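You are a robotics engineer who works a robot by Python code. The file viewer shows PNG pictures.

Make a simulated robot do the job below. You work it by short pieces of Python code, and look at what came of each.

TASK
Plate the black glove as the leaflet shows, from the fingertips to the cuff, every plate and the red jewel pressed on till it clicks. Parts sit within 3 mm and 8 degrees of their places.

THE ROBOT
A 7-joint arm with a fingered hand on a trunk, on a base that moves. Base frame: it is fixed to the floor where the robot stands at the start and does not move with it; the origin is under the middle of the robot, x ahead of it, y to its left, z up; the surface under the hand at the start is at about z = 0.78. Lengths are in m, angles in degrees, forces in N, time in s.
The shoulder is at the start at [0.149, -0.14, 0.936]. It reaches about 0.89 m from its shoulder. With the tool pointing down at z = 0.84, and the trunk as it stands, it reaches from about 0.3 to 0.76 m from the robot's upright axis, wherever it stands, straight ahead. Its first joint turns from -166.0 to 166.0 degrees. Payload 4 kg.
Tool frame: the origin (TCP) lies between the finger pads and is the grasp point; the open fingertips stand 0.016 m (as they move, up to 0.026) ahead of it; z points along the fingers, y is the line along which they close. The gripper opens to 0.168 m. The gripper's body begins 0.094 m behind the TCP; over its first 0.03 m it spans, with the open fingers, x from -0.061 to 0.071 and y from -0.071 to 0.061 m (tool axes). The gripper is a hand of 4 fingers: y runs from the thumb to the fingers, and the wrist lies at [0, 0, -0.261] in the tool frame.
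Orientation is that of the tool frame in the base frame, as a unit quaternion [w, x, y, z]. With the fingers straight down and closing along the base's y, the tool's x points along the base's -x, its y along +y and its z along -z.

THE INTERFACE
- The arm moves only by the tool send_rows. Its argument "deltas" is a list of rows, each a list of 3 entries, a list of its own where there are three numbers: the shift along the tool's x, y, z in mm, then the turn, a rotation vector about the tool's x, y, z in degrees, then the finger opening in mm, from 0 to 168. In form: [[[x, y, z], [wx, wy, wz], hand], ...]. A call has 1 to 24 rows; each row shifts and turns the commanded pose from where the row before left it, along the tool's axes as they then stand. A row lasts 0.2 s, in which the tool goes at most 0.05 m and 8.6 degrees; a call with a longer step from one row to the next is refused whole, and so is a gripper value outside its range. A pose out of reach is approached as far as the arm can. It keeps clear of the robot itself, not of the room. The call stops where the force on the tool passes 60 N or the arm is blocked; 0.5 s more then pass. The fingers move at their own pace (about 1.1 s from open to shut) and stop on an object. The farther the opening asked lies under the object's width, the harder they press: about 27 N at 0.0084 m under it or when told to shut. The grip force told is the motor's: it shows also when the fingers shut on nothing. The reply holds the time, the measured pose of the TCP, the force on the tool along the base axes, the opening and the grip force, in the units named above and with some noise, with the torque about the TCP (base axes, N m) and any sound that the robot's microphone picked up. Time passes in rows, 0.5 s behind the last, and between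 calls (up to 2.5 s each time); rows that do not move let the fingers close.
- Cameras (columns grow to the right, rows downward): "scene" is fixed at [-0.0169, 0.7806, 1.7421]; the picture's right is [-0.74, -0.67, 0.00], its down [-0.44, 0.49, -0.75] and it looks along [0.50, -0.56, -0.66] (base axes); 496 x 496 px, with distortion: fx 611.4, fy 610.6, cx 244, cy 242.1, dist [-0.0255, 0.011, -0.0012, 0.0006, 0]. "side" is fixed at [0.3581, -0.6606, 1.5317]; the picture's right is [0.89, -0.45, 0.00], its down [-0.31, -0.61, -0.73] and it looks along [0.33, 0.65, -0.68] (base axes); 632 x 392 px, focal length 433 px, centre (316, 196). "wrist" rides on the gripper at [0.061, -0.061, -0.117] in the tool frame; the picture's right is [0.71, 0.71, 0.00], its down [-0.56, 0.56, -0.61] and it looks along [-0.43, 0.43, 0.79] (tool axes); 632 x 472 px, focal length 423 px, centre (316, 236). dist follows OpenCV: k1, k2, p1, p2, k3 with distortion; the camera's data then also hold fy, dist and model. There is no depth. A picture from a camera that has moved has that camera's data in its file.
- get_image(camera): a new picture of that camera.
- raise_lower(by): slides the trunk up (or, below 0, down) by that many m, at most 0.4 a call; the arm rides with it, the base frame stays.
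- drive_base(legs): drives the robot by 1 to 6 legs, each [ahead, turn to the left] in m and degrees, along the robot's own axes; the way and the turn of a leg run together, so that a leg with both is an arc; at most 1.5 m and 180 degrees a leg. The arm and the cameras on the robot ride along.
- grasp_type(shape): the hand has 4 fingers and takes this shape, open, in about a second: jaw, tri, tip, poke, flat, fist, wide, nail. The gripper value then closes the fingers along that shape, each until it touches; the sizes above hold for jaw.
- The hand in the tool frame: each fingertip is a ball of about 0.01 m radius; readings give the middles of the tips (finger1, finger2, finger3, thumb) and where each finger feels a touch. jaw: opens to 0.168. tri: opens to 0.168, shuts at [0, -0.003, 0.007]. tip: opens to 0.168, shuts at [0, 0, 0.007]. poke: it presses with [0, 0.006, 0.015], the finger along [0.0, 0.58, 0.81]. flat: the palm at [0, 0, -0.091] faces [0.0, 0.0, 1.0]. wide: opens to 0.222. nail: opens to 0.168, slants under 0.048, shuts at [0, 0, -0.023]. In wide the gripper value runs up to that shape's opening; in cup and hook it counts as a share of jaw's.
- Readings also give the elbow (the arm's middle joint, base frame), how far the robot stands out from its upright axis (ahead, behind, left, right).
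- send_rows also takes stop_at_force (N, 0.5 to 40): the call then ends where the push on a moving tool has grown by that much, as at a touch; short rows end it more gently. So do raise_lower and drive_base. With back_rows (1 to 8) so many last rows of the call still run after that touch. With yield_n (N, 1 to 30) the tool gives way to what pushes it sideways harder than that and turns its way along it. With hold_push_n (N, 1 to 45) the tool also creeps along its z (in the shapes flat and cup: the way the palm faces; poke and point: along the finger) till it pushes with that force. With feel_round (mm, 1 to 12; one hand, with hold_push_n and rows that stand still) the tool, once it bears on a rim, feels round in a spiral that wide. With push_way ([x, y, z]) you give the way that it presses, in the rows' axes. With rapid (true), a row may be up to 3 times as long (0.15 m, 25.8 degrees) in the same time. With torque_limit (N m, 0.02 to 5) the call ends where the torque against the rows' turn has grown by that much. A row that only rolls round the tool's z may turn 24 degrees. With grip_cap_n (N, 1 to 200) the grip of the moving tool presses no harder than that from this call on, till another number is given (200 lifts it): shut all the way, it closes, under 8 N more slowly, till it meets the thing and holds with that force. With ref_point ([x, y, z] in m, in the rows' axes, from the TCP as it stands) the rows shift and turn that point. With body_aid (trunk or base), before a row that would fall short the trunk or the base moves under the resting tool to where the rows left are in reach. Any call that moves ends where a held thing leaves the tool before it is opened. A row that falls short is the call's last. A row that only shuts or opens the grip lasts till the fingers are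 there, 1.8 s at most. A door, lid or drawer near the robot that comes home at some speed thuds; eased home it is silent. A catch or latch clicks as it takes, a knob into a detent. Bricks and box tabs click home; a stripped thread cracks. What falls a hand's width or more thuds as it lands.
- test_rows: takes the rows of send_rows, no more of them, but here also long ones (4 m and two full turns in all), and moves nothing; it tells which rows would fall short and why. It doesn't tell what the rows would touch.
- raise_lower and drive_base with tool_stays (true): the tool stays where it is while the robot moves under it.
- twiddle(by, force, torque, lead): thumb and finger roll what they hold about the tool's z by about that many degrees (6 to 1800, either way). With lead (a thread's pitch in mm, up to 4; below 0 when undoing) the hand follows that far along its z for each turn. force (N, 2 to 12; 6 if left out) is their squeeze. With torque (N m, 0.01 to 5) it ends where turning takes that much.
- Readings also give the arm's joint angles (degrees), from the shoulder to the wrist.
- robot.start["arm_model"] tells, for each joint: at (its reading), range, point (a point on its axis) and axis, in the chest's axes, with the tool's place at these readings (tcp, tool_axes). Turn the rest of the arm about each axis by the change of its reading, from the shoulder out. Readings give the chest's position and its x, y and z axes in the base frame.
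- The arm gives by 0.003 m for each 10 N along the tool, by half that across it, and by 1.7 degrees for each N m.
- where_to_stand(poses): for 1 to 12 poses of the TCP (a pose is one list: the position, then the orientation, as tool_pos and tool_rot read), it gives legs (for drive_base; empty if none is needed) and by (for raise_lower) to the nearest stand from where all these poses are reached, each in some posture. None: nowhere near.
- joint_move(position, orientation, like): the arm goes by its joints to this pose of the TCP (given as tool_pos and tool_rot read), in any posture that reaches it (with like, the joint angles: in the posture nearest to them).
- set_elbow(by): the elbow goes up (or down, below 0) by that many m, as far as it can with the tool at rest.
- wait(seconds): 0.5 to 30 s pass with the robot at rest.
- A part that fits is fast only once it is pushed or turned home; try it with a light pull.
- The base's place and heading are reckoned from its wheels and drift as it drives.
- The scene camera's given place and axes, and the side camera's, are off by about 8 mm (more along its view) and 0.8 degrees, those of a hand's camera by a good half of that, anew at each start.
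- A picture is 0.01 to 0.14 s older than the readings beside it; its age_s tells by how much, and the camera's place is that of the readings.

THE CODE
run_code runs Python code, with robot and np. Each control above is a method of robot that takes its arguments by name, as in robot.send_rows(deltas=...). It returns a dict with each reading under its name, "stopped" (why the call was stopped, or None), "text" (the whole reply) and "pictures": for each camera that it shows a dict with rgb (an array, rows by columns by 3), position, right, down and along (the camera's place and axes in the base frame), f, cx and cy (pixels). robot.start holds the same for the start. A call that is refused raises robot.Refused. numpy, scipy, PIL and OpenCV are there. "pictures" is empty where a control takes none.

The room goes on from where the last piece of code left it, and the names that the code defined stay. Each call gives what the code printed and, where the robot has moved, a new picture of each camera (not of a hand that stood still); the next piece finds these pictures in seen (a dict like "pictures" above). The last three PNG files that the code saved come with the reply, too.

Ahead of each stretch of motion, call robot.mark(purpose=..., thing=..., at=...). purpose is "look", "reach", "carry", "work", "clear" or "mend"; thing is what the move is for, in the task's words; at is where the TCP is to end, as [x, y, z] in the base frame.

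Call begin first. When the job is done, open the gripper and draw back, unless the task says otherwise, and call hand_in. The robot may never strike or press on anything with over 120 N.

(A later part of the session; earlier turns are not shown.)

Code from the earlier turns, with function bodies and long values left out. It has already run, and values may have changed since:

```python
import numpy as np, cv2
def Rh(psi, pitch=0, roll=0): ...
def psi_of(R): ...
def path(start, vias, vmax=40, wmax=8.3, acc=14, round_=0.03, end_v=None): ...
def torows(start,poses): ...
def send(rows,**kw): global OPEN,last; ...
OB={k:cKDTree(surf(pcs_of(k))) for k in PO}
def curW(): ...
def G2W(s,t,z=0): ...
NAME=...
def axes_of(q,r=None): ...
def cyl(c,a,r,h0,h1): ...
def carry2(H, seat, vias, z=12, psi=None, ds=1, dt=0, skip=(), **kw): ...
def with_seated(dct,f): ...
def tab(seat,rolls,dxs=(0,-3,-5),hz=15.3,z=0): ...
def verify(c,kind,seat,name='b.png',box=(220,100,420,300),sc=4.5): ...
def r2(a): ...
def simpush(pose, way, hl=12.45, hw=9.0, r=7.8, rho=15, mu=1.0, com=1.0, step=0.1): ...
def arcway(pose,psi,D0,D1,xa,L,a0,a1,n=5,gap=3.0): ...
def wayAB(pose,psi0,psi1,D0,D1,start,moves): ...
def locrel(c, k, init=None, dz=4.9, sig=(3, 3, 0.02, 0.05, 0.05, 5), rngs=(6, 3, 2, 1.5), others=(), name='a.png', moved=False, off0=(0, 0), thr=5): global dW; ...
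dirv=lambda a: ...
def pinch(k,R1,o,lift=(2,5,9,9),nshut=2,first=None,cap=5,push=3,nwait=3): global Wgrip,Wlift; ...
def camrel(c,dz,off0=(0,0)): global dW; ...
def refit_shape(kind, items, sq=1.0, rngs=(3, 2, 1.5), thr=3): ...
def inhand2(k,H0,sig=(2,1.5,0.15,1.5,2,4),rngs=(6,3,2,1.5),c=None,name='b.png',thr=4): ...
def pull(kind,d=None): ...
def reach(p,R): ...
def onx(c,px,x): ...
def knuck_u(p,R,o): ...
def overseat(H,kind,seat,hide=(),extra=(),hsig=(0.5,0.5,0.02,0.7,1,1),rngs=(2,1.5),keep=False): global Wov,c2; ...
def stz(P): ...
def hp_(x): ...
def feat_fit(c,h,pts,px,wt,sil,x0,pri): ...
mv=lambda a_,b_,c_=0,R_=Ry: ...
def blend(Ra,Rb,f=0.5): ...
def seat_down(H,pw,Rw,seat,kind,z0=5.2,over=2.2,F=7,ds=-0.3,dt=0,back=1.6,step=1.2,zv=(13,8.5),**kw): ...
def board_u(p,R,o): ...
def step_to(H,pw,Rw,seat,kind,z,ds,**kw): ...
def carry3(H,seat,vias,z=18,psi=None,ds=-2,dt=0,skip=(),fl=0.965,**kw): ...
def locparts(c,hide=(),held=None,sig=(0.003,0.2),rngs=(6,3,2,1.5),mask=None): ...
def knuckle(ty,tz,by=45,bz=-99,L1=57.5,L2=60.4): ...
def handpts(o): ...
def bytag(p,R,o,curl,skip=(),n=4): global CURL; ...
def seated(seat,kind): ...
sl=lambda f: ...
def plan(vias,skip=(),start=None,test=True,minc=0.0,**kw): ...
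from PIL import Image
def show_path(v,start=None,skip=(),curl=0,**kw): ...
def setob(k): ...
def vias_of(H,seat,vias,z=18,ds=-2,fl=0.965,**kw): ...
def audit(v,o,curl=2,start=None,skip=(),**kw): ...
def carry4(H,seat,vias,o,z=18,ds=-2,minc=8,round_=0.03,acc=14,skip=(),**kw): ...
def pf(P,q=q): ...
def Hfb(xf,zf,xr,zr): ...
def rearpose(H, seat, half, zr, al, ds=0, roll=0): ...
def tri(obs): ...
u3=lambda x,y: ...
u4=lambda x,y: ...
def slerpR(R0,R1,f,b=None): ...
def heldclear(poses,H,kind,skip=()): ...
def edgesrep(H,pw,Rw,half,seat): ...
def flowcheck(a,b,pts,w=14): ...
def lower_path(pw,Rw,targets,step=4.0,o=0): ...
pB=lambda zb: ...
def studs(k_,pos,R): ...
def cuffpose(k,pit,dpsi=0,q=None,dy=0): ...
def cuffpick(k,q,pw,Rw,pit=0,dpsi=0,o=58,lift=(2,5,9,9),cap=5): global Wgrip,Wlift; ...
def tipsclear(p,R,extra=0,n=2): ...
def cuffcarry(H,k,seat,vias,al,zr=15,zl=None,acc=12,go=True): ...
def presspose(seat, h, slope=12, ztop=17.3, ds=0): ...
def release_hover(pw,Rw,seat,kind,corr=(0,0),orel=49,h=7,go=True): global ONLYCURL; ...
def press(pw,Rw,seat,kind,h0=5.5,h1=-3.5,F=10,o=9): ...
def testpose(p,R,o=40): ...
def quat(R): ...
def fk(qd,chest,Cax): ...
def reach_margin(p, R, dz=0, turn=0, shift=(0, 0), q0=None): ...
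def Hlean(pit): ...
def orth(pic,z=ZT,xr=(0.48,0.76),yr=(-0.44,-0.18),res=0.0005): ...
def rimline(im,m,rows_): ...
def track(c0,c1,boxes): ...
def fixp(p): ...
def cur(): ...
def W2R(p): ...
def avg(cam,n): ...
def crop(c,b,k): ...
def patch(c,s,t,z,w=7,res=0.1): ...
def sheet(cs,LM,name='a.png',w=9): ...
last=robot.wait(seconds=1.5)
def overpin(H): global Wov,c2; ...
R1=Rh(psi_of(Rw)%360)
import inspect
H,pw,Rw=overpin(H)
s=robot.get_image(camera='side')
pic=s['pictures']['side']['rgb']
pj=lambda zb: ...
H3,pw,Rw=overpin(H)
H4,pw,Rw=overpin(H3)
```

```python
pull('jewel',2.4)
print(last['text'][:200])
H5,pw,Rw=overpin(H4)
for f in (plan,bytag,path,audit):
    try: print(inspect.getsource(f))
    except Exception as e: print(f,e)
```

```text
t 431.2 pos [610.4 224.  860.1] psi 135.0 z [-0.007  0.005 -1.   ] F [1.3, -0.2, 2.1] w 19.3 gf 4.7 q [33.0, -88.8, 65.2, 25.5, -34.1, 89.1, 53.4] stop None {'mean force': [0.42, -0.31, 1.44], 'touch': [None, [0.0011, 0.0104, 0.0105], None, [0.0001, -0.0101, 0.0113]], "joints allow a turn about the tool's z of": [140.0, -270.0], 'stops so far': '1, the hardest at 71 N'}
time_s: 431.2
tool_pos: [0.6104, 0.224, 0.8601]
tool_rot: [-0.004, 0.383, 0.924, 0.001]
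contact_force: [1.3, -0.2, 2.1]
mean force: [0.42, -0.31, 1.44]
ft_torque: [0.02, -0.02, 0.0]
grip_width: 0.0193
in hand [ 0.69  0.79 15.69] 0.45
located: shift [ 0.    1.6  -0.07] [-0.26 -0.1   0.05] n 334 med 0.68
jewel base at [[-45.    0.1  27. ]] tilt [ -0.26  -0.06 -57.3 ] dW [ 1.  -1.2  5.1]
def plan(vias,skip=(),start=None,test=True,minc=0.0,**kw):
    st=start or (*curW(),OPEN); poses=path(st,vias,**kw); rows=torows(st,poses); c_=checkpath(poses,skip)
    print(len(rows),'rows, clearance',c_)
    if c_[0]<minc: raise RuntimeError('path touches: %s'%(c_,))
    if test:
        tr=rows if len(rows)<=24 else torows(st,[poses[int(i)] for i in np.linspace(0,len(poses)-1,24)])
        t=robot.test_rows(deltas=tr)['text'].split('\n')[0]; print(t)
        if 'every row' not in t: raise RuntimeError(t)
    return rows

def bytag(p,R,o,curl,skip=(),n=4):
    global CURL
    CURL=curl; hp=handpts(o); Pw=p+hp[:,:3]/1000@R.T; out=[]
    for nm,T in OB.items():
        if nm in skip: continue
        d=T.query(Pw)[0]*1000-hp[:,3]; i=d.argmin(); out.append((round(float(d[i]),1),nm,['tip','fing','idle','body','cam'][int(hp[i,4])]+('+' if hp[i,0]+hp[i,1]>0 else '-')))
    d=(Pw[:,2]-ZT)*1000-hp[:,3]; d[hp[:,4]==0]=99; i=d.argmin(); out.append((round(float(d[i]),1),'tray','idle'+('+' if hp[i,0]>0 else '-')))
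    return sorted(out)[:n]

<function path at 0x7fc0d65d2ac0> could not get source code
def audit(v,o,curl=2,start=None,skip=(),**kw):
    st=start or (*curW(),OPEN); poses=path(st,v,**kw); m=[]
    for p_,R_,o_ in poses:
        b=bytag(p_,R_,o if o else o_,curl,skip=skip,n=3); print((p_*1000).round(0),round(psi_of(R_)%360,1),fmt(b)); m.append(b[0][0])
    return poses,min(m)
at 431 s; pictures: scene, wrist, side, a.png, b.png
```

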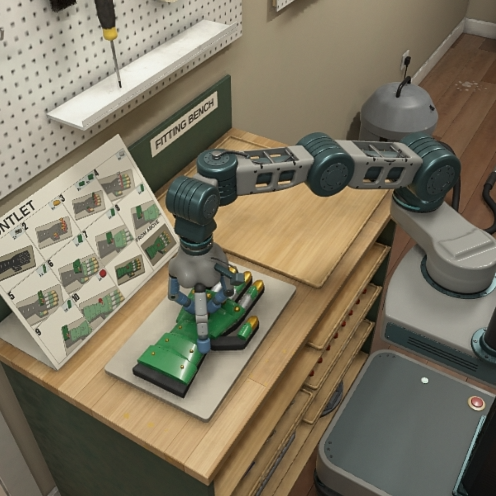

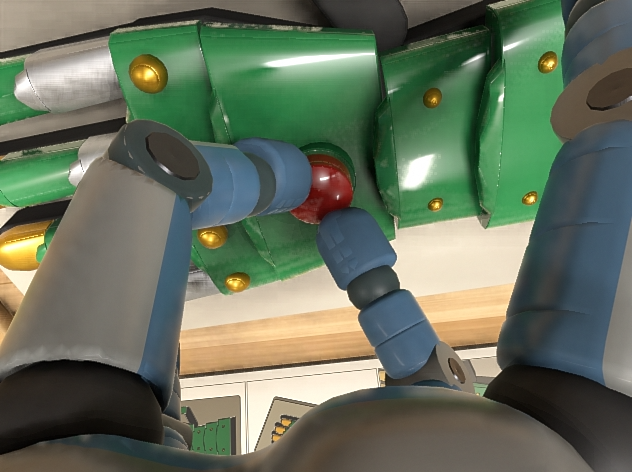

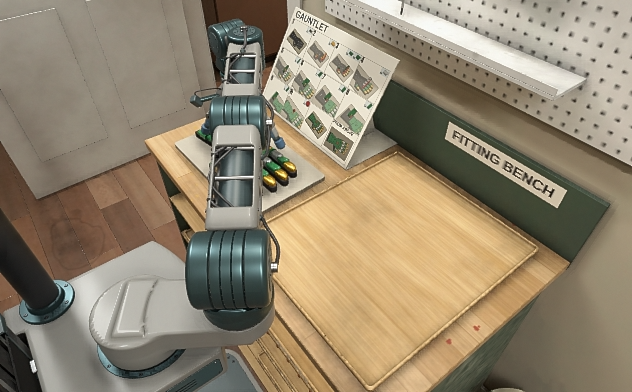

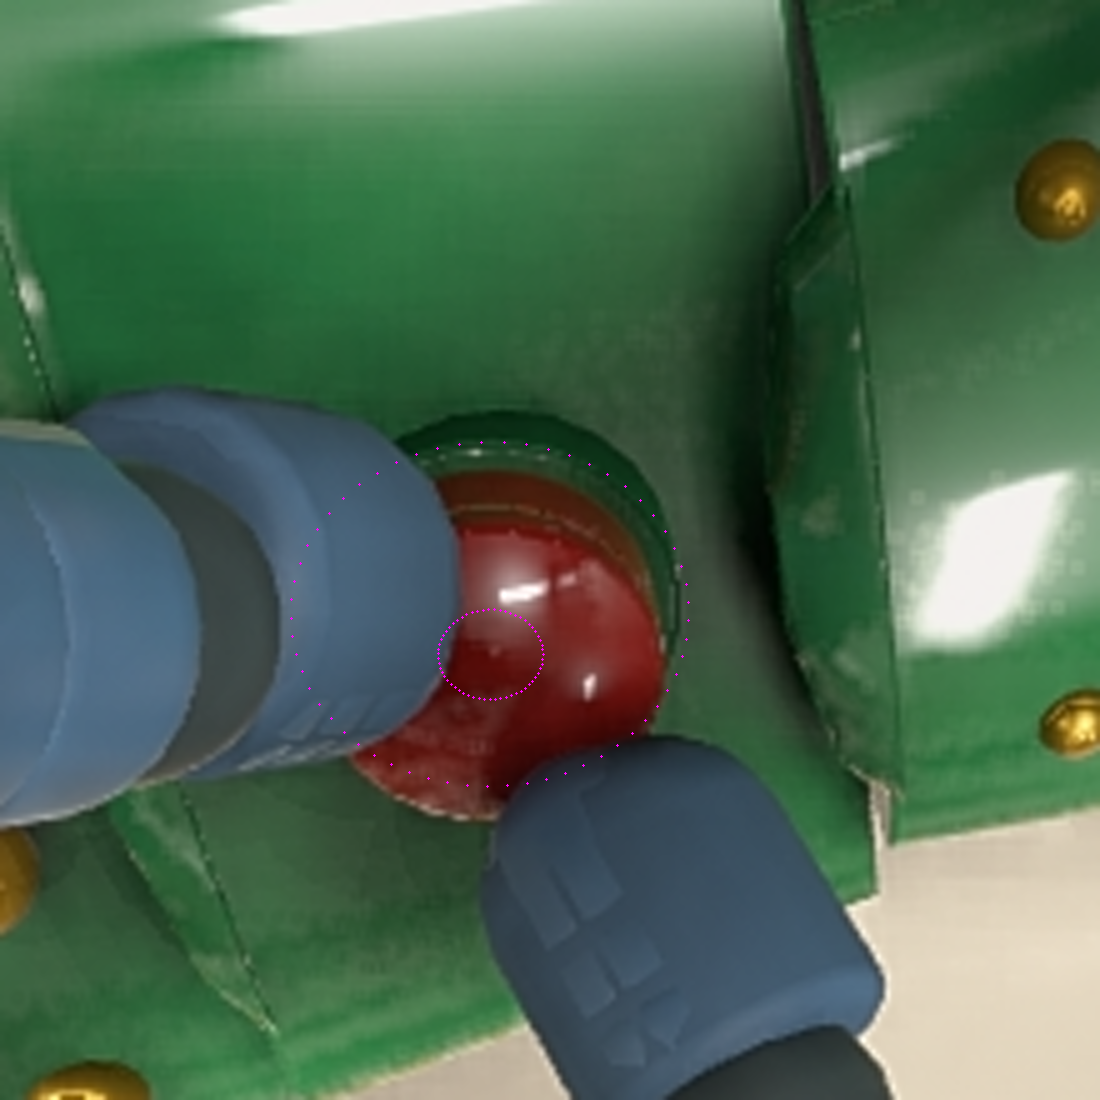

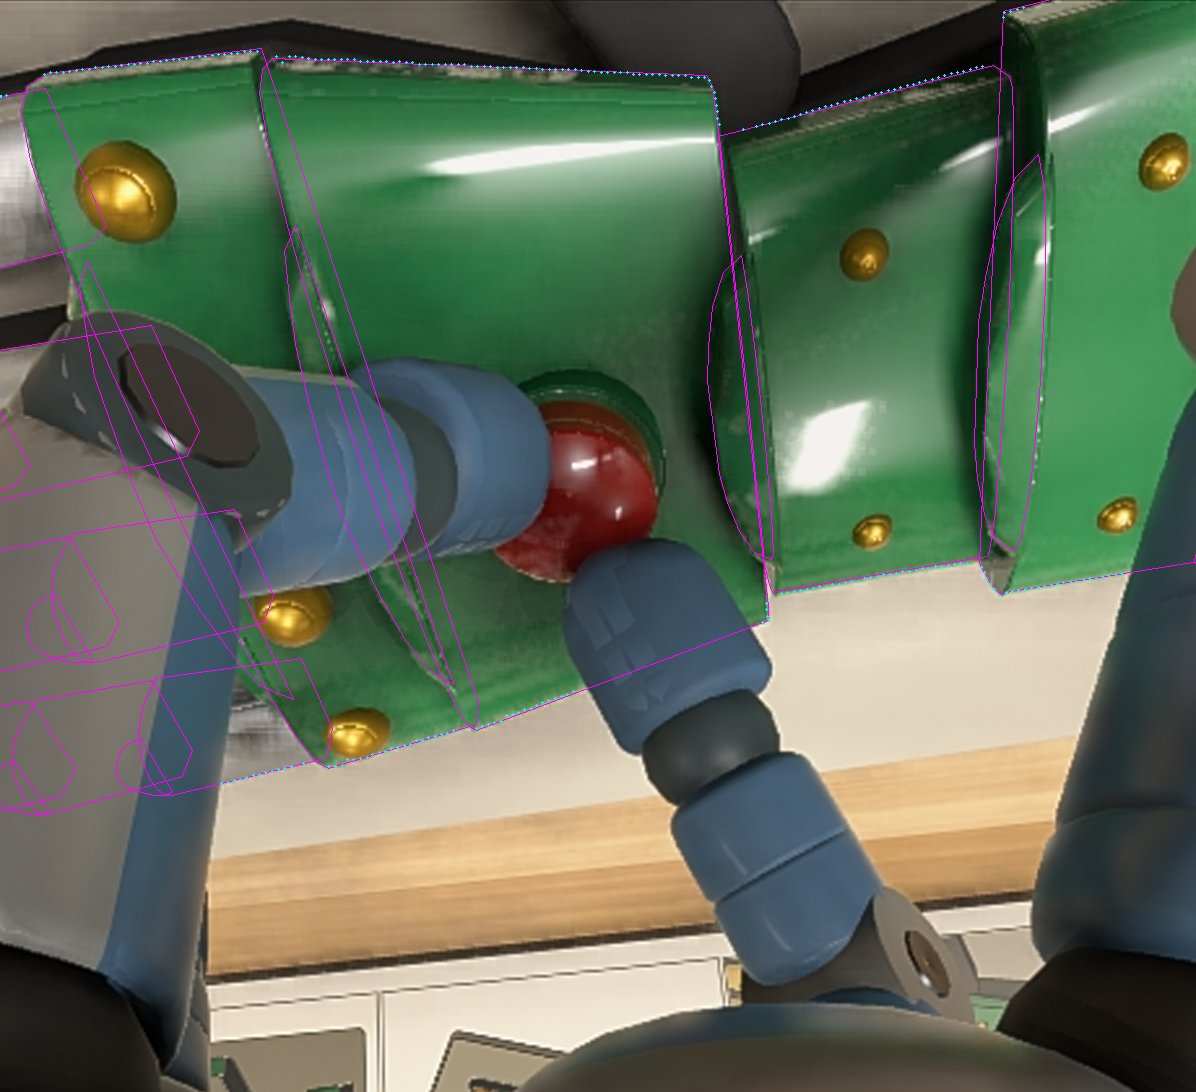

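```python
ONLYCURL=False
p0,R0=curW(); print(p0,psi_of(R0), list(OB.keys()))
Rr=Rh(135)
vias=[(p0+[0,0,0.025],Rr,45),(p0+[-0.02,-0.015,0.09],Rr,60),(p0+[-0.07,-0.06,0.18],Rr,60)]
try:
    for cu in (0,2):
        poses,m=audit(vias,50,curl=cu); print(cu,m)
except Exception as e:
    import traceback; traceback.print_exc()
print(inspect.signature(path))
```

```text
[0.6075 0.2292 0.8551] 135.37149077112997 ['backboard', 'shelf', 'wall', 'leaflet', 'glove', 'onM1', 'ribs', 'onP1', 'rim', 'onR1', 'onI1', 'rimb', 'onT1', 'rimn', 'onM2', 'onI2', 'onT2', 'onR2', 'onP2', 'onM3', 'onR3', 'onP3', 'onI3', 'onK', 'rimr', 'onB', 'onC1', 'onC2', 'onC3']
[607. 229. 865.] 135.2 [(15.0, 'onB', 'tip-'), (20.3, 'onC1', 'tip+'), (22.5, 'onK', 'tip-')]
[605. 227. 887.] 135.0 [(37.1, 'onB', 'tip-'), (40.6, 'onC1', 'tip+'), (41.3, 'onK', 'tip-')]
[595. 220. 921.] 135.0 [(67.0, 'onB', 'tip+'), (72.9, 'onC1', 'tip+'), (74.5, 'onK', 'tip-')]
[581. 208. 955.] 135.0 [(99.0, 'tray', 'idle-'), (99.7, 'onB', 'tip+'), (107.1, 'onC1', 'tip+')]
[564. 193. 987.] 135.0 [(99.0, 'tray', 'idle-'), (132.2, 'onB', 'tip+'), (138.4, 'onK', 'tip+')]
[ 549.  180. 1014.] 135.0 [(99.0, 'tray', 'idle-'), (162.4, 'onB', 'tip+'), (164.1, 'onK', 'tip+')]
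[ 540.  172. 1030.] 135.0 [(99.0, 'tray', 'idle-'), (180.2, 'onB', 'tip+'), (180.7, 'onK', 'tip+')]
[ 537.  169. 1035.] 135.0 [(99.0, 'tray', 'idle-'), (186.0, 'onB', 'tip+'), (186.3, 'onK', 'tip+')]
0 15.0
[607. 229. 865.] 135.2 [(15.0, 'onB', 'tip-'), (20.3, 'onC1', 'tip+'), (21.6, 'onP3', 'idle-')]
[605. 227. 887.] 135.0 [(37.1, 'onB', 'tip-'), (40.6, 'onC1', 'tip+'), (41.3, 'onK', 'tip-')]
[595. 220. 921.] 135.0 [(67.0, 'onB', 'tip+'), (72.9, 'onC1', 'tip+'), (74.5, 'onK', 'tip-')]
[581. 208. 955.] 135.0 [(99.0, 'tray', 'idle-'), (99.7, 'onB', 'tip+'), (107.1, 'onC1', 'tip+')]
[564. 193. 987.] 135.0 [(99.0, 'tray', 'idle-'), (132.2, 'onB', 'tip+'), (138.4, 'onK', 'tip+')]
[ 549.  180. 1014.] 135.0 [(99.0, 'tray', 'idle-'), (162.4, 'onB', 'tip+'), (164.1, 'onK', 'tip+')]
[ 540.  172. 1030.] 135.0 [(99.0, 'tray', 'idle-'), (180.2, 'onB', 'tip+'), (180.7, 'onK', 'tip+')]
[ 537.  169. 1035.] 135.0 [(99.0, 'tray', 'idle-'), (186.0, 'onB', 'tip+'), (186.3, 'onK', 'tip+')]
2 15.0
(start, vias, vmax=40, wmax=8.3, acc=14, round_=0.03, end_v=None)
at 431 s; pictures: none, as the robot has not moved
```

```python
print([b for b in bytag(p0,R0,60,0,n=30) if b[1] in ('leaflet','shelf','wall')])
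st=(p0,R0,40)
rows=plan(vias,start=st,minc=5)
rows=[[[0,0,-1.0],[0,0,0],36]]+rows
print(rows)
robot.mark(purpose='clear',thing=NAME['jewel'],at=np.array(W2R(vias[-1][0])).tolist())
send(rows)
```

```text
[(139.2, 'leaflet', 'idle-'), (238.8, 'shelf', 'body-'), (311.8, 'wall', 'body-')]
8 rows, clearance (np.float64(15.0), 'onB', 'tip', 0)
every row is in reach
[[[0, 0, -1.0], [0, 0, 0], 36], [[0.077, -0.011, -9.432], [-0.027, -0.176, 0.14], 41.9], [[0.569, -3.112, -22.52], [-0.044, -0.291, 0.232], 46.6], [[1.788, -12.58, -34.079], [0.0, 0.0, 0.0], 54.5], [[1.673, -17.526, -34.179], [0.0, 0.0, 0.0], 60.0], [[1.261, -22.471, -31.219], [0.0, 0.0, 0.0], 60.0], [[1.06, -20.139, -26.982], [0.0, 0.0, 0.0], 60.0], [[0.636, -12.083, -16.189], [0.0, 0.0, 0.0], 60.0], [[0.212, -4.028, -5.396], [0.0, 0.0, 0.0], 60.0]]
t 433.5 pos [ 537.7  167.1 1040.6] psi 134.4 z [ 0.    -0.004 -1.   ] F [-0.9, 0.1, 0.7] w 59.8 gf 0.0 q [0.8, -62.1, 9.2, 80.6, -18.0, 90.5, 43.2] stop None {"joints allow a turn about the tool's z of": [220.0, -260.0], 'stops so far': '1, the hardest at 71 N'}
at 434 s; pictures: scene, wrist, side
```

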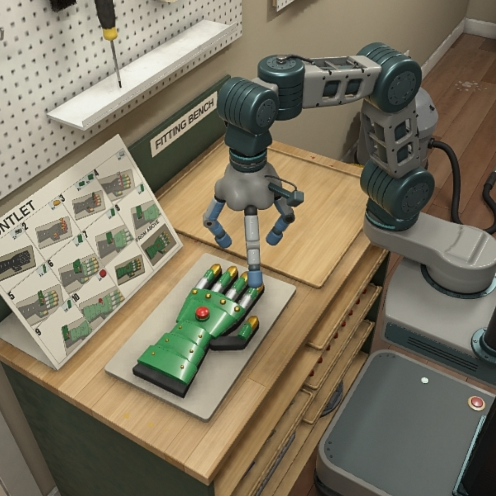

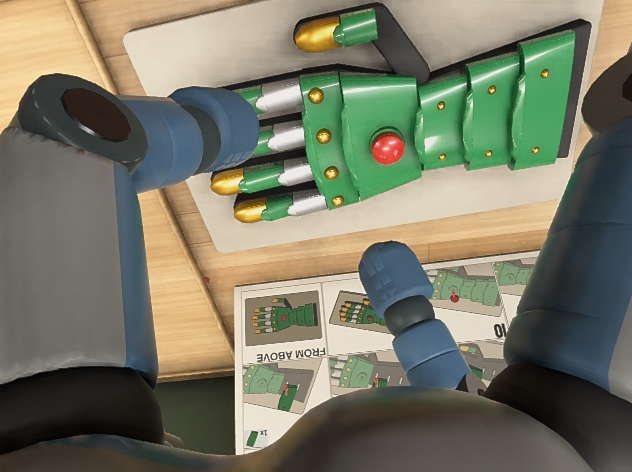

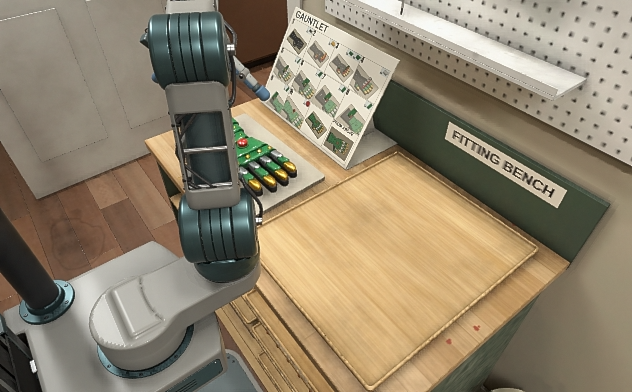

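```python
def stack(cam,n=8):
    return np.mean([robot.get_image(camera=cam)['pictures'][cam]['rgb'].astype(float) for _ in range(n)],0).astype(np.uint8)
w=stack('wrist'); sc=stack('scene'); sd=stack('side')
Image.fromarray(w[0:260,180:610]).resize((1290,780),Image.LANCZOS).save('a.png')
a=Image.fromarray(w[285:365,238:330]).resize((828,720),Image.LANCZOS)
b=Image.fromarray(sd[110:215,215:320]).resize((720,720),Image.LANCZOS)
im=Image.new('RGB',(1548,720)); im.paste(a,(0,0)); im.paste(b,(828,0)); im.save('b.png')
Image.fromarray(sc[240:420,100:300]).resize((1200,1080),Image.LANCZOS).save('c.png')
```

```text
at 434 s; pictures: a.png, b.png, c.png
```

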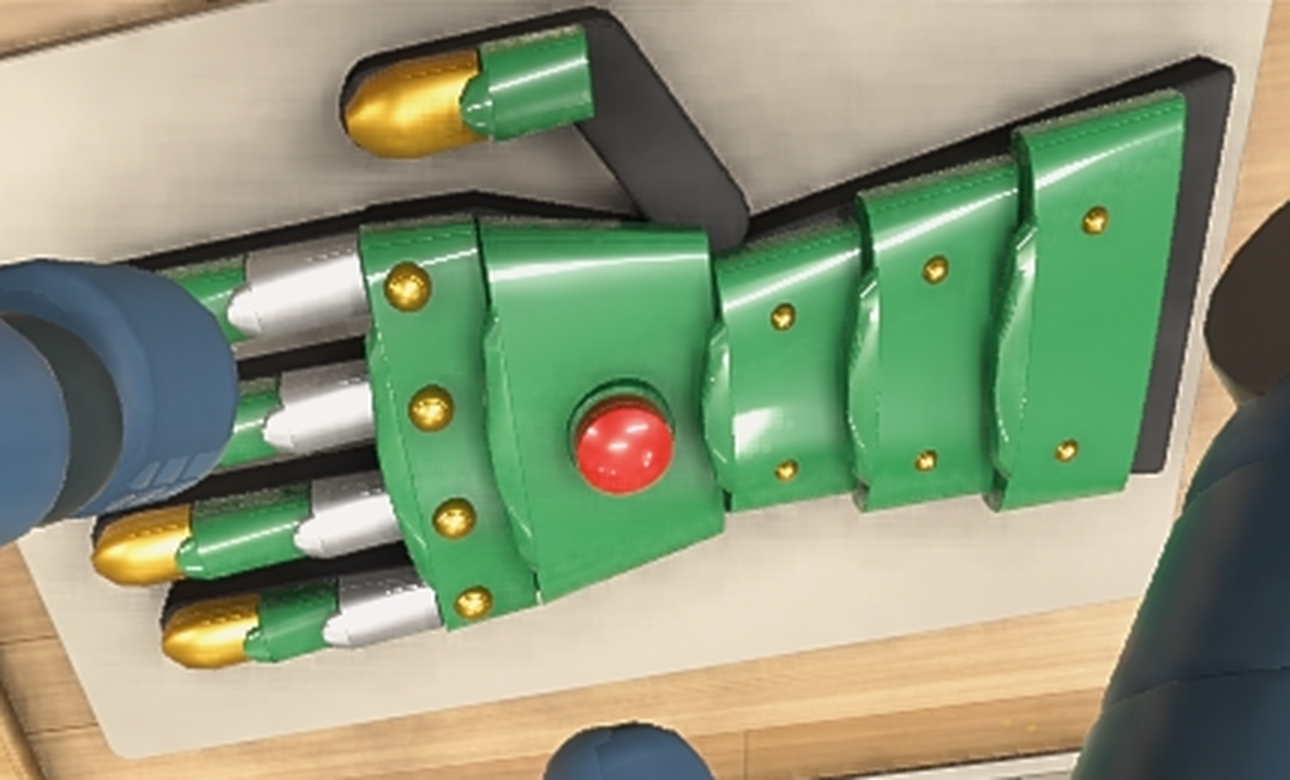

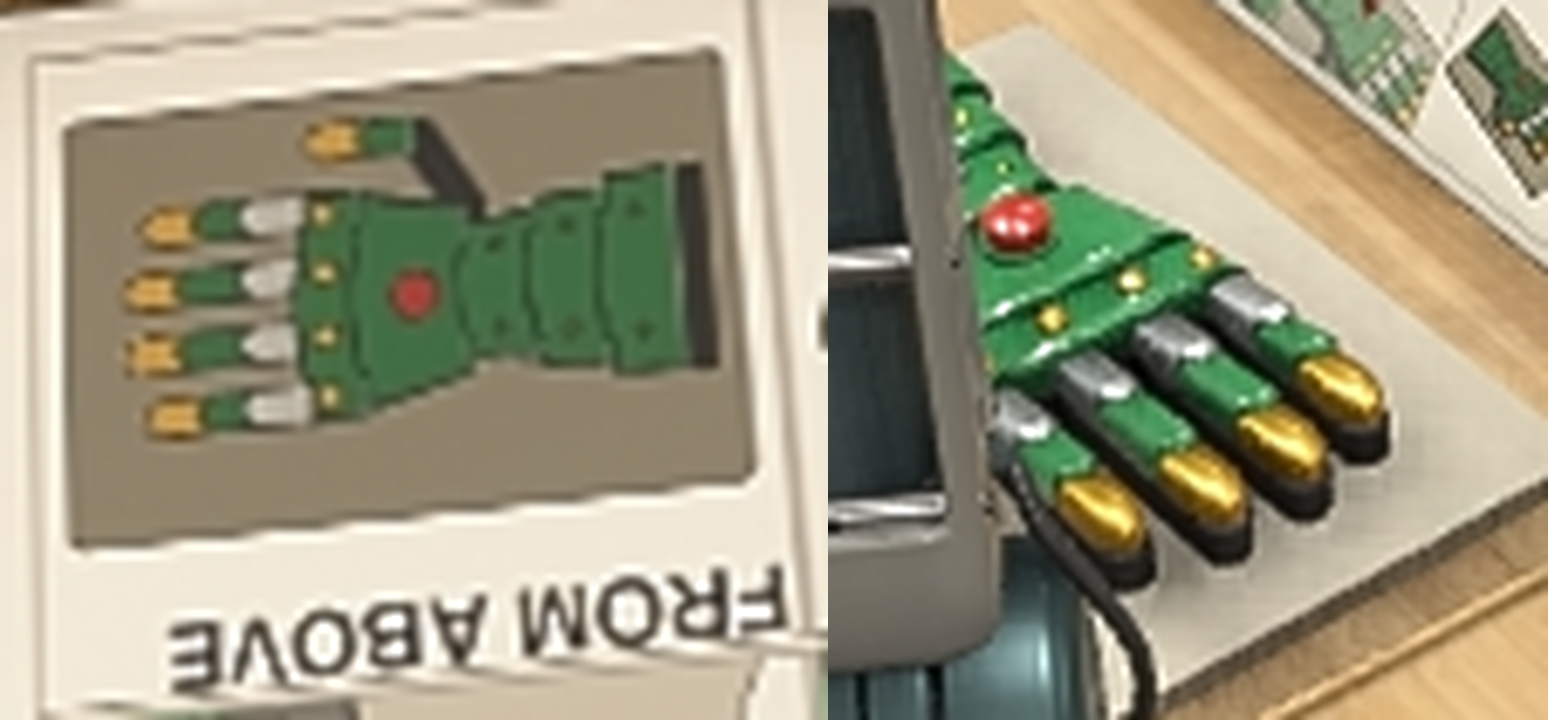

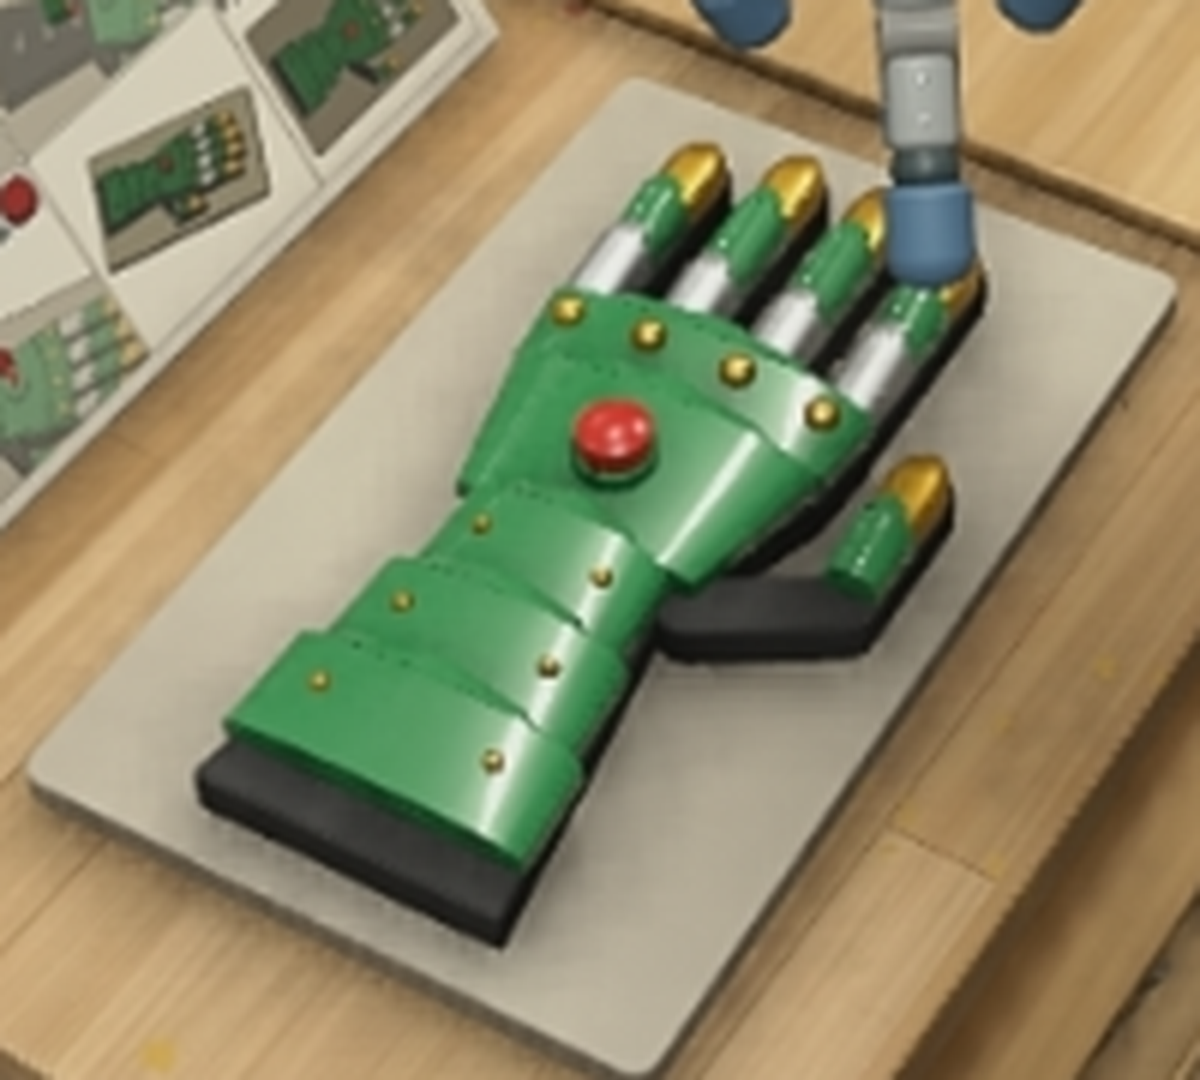

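Request:
hand_in()

```text
Handed in.
```

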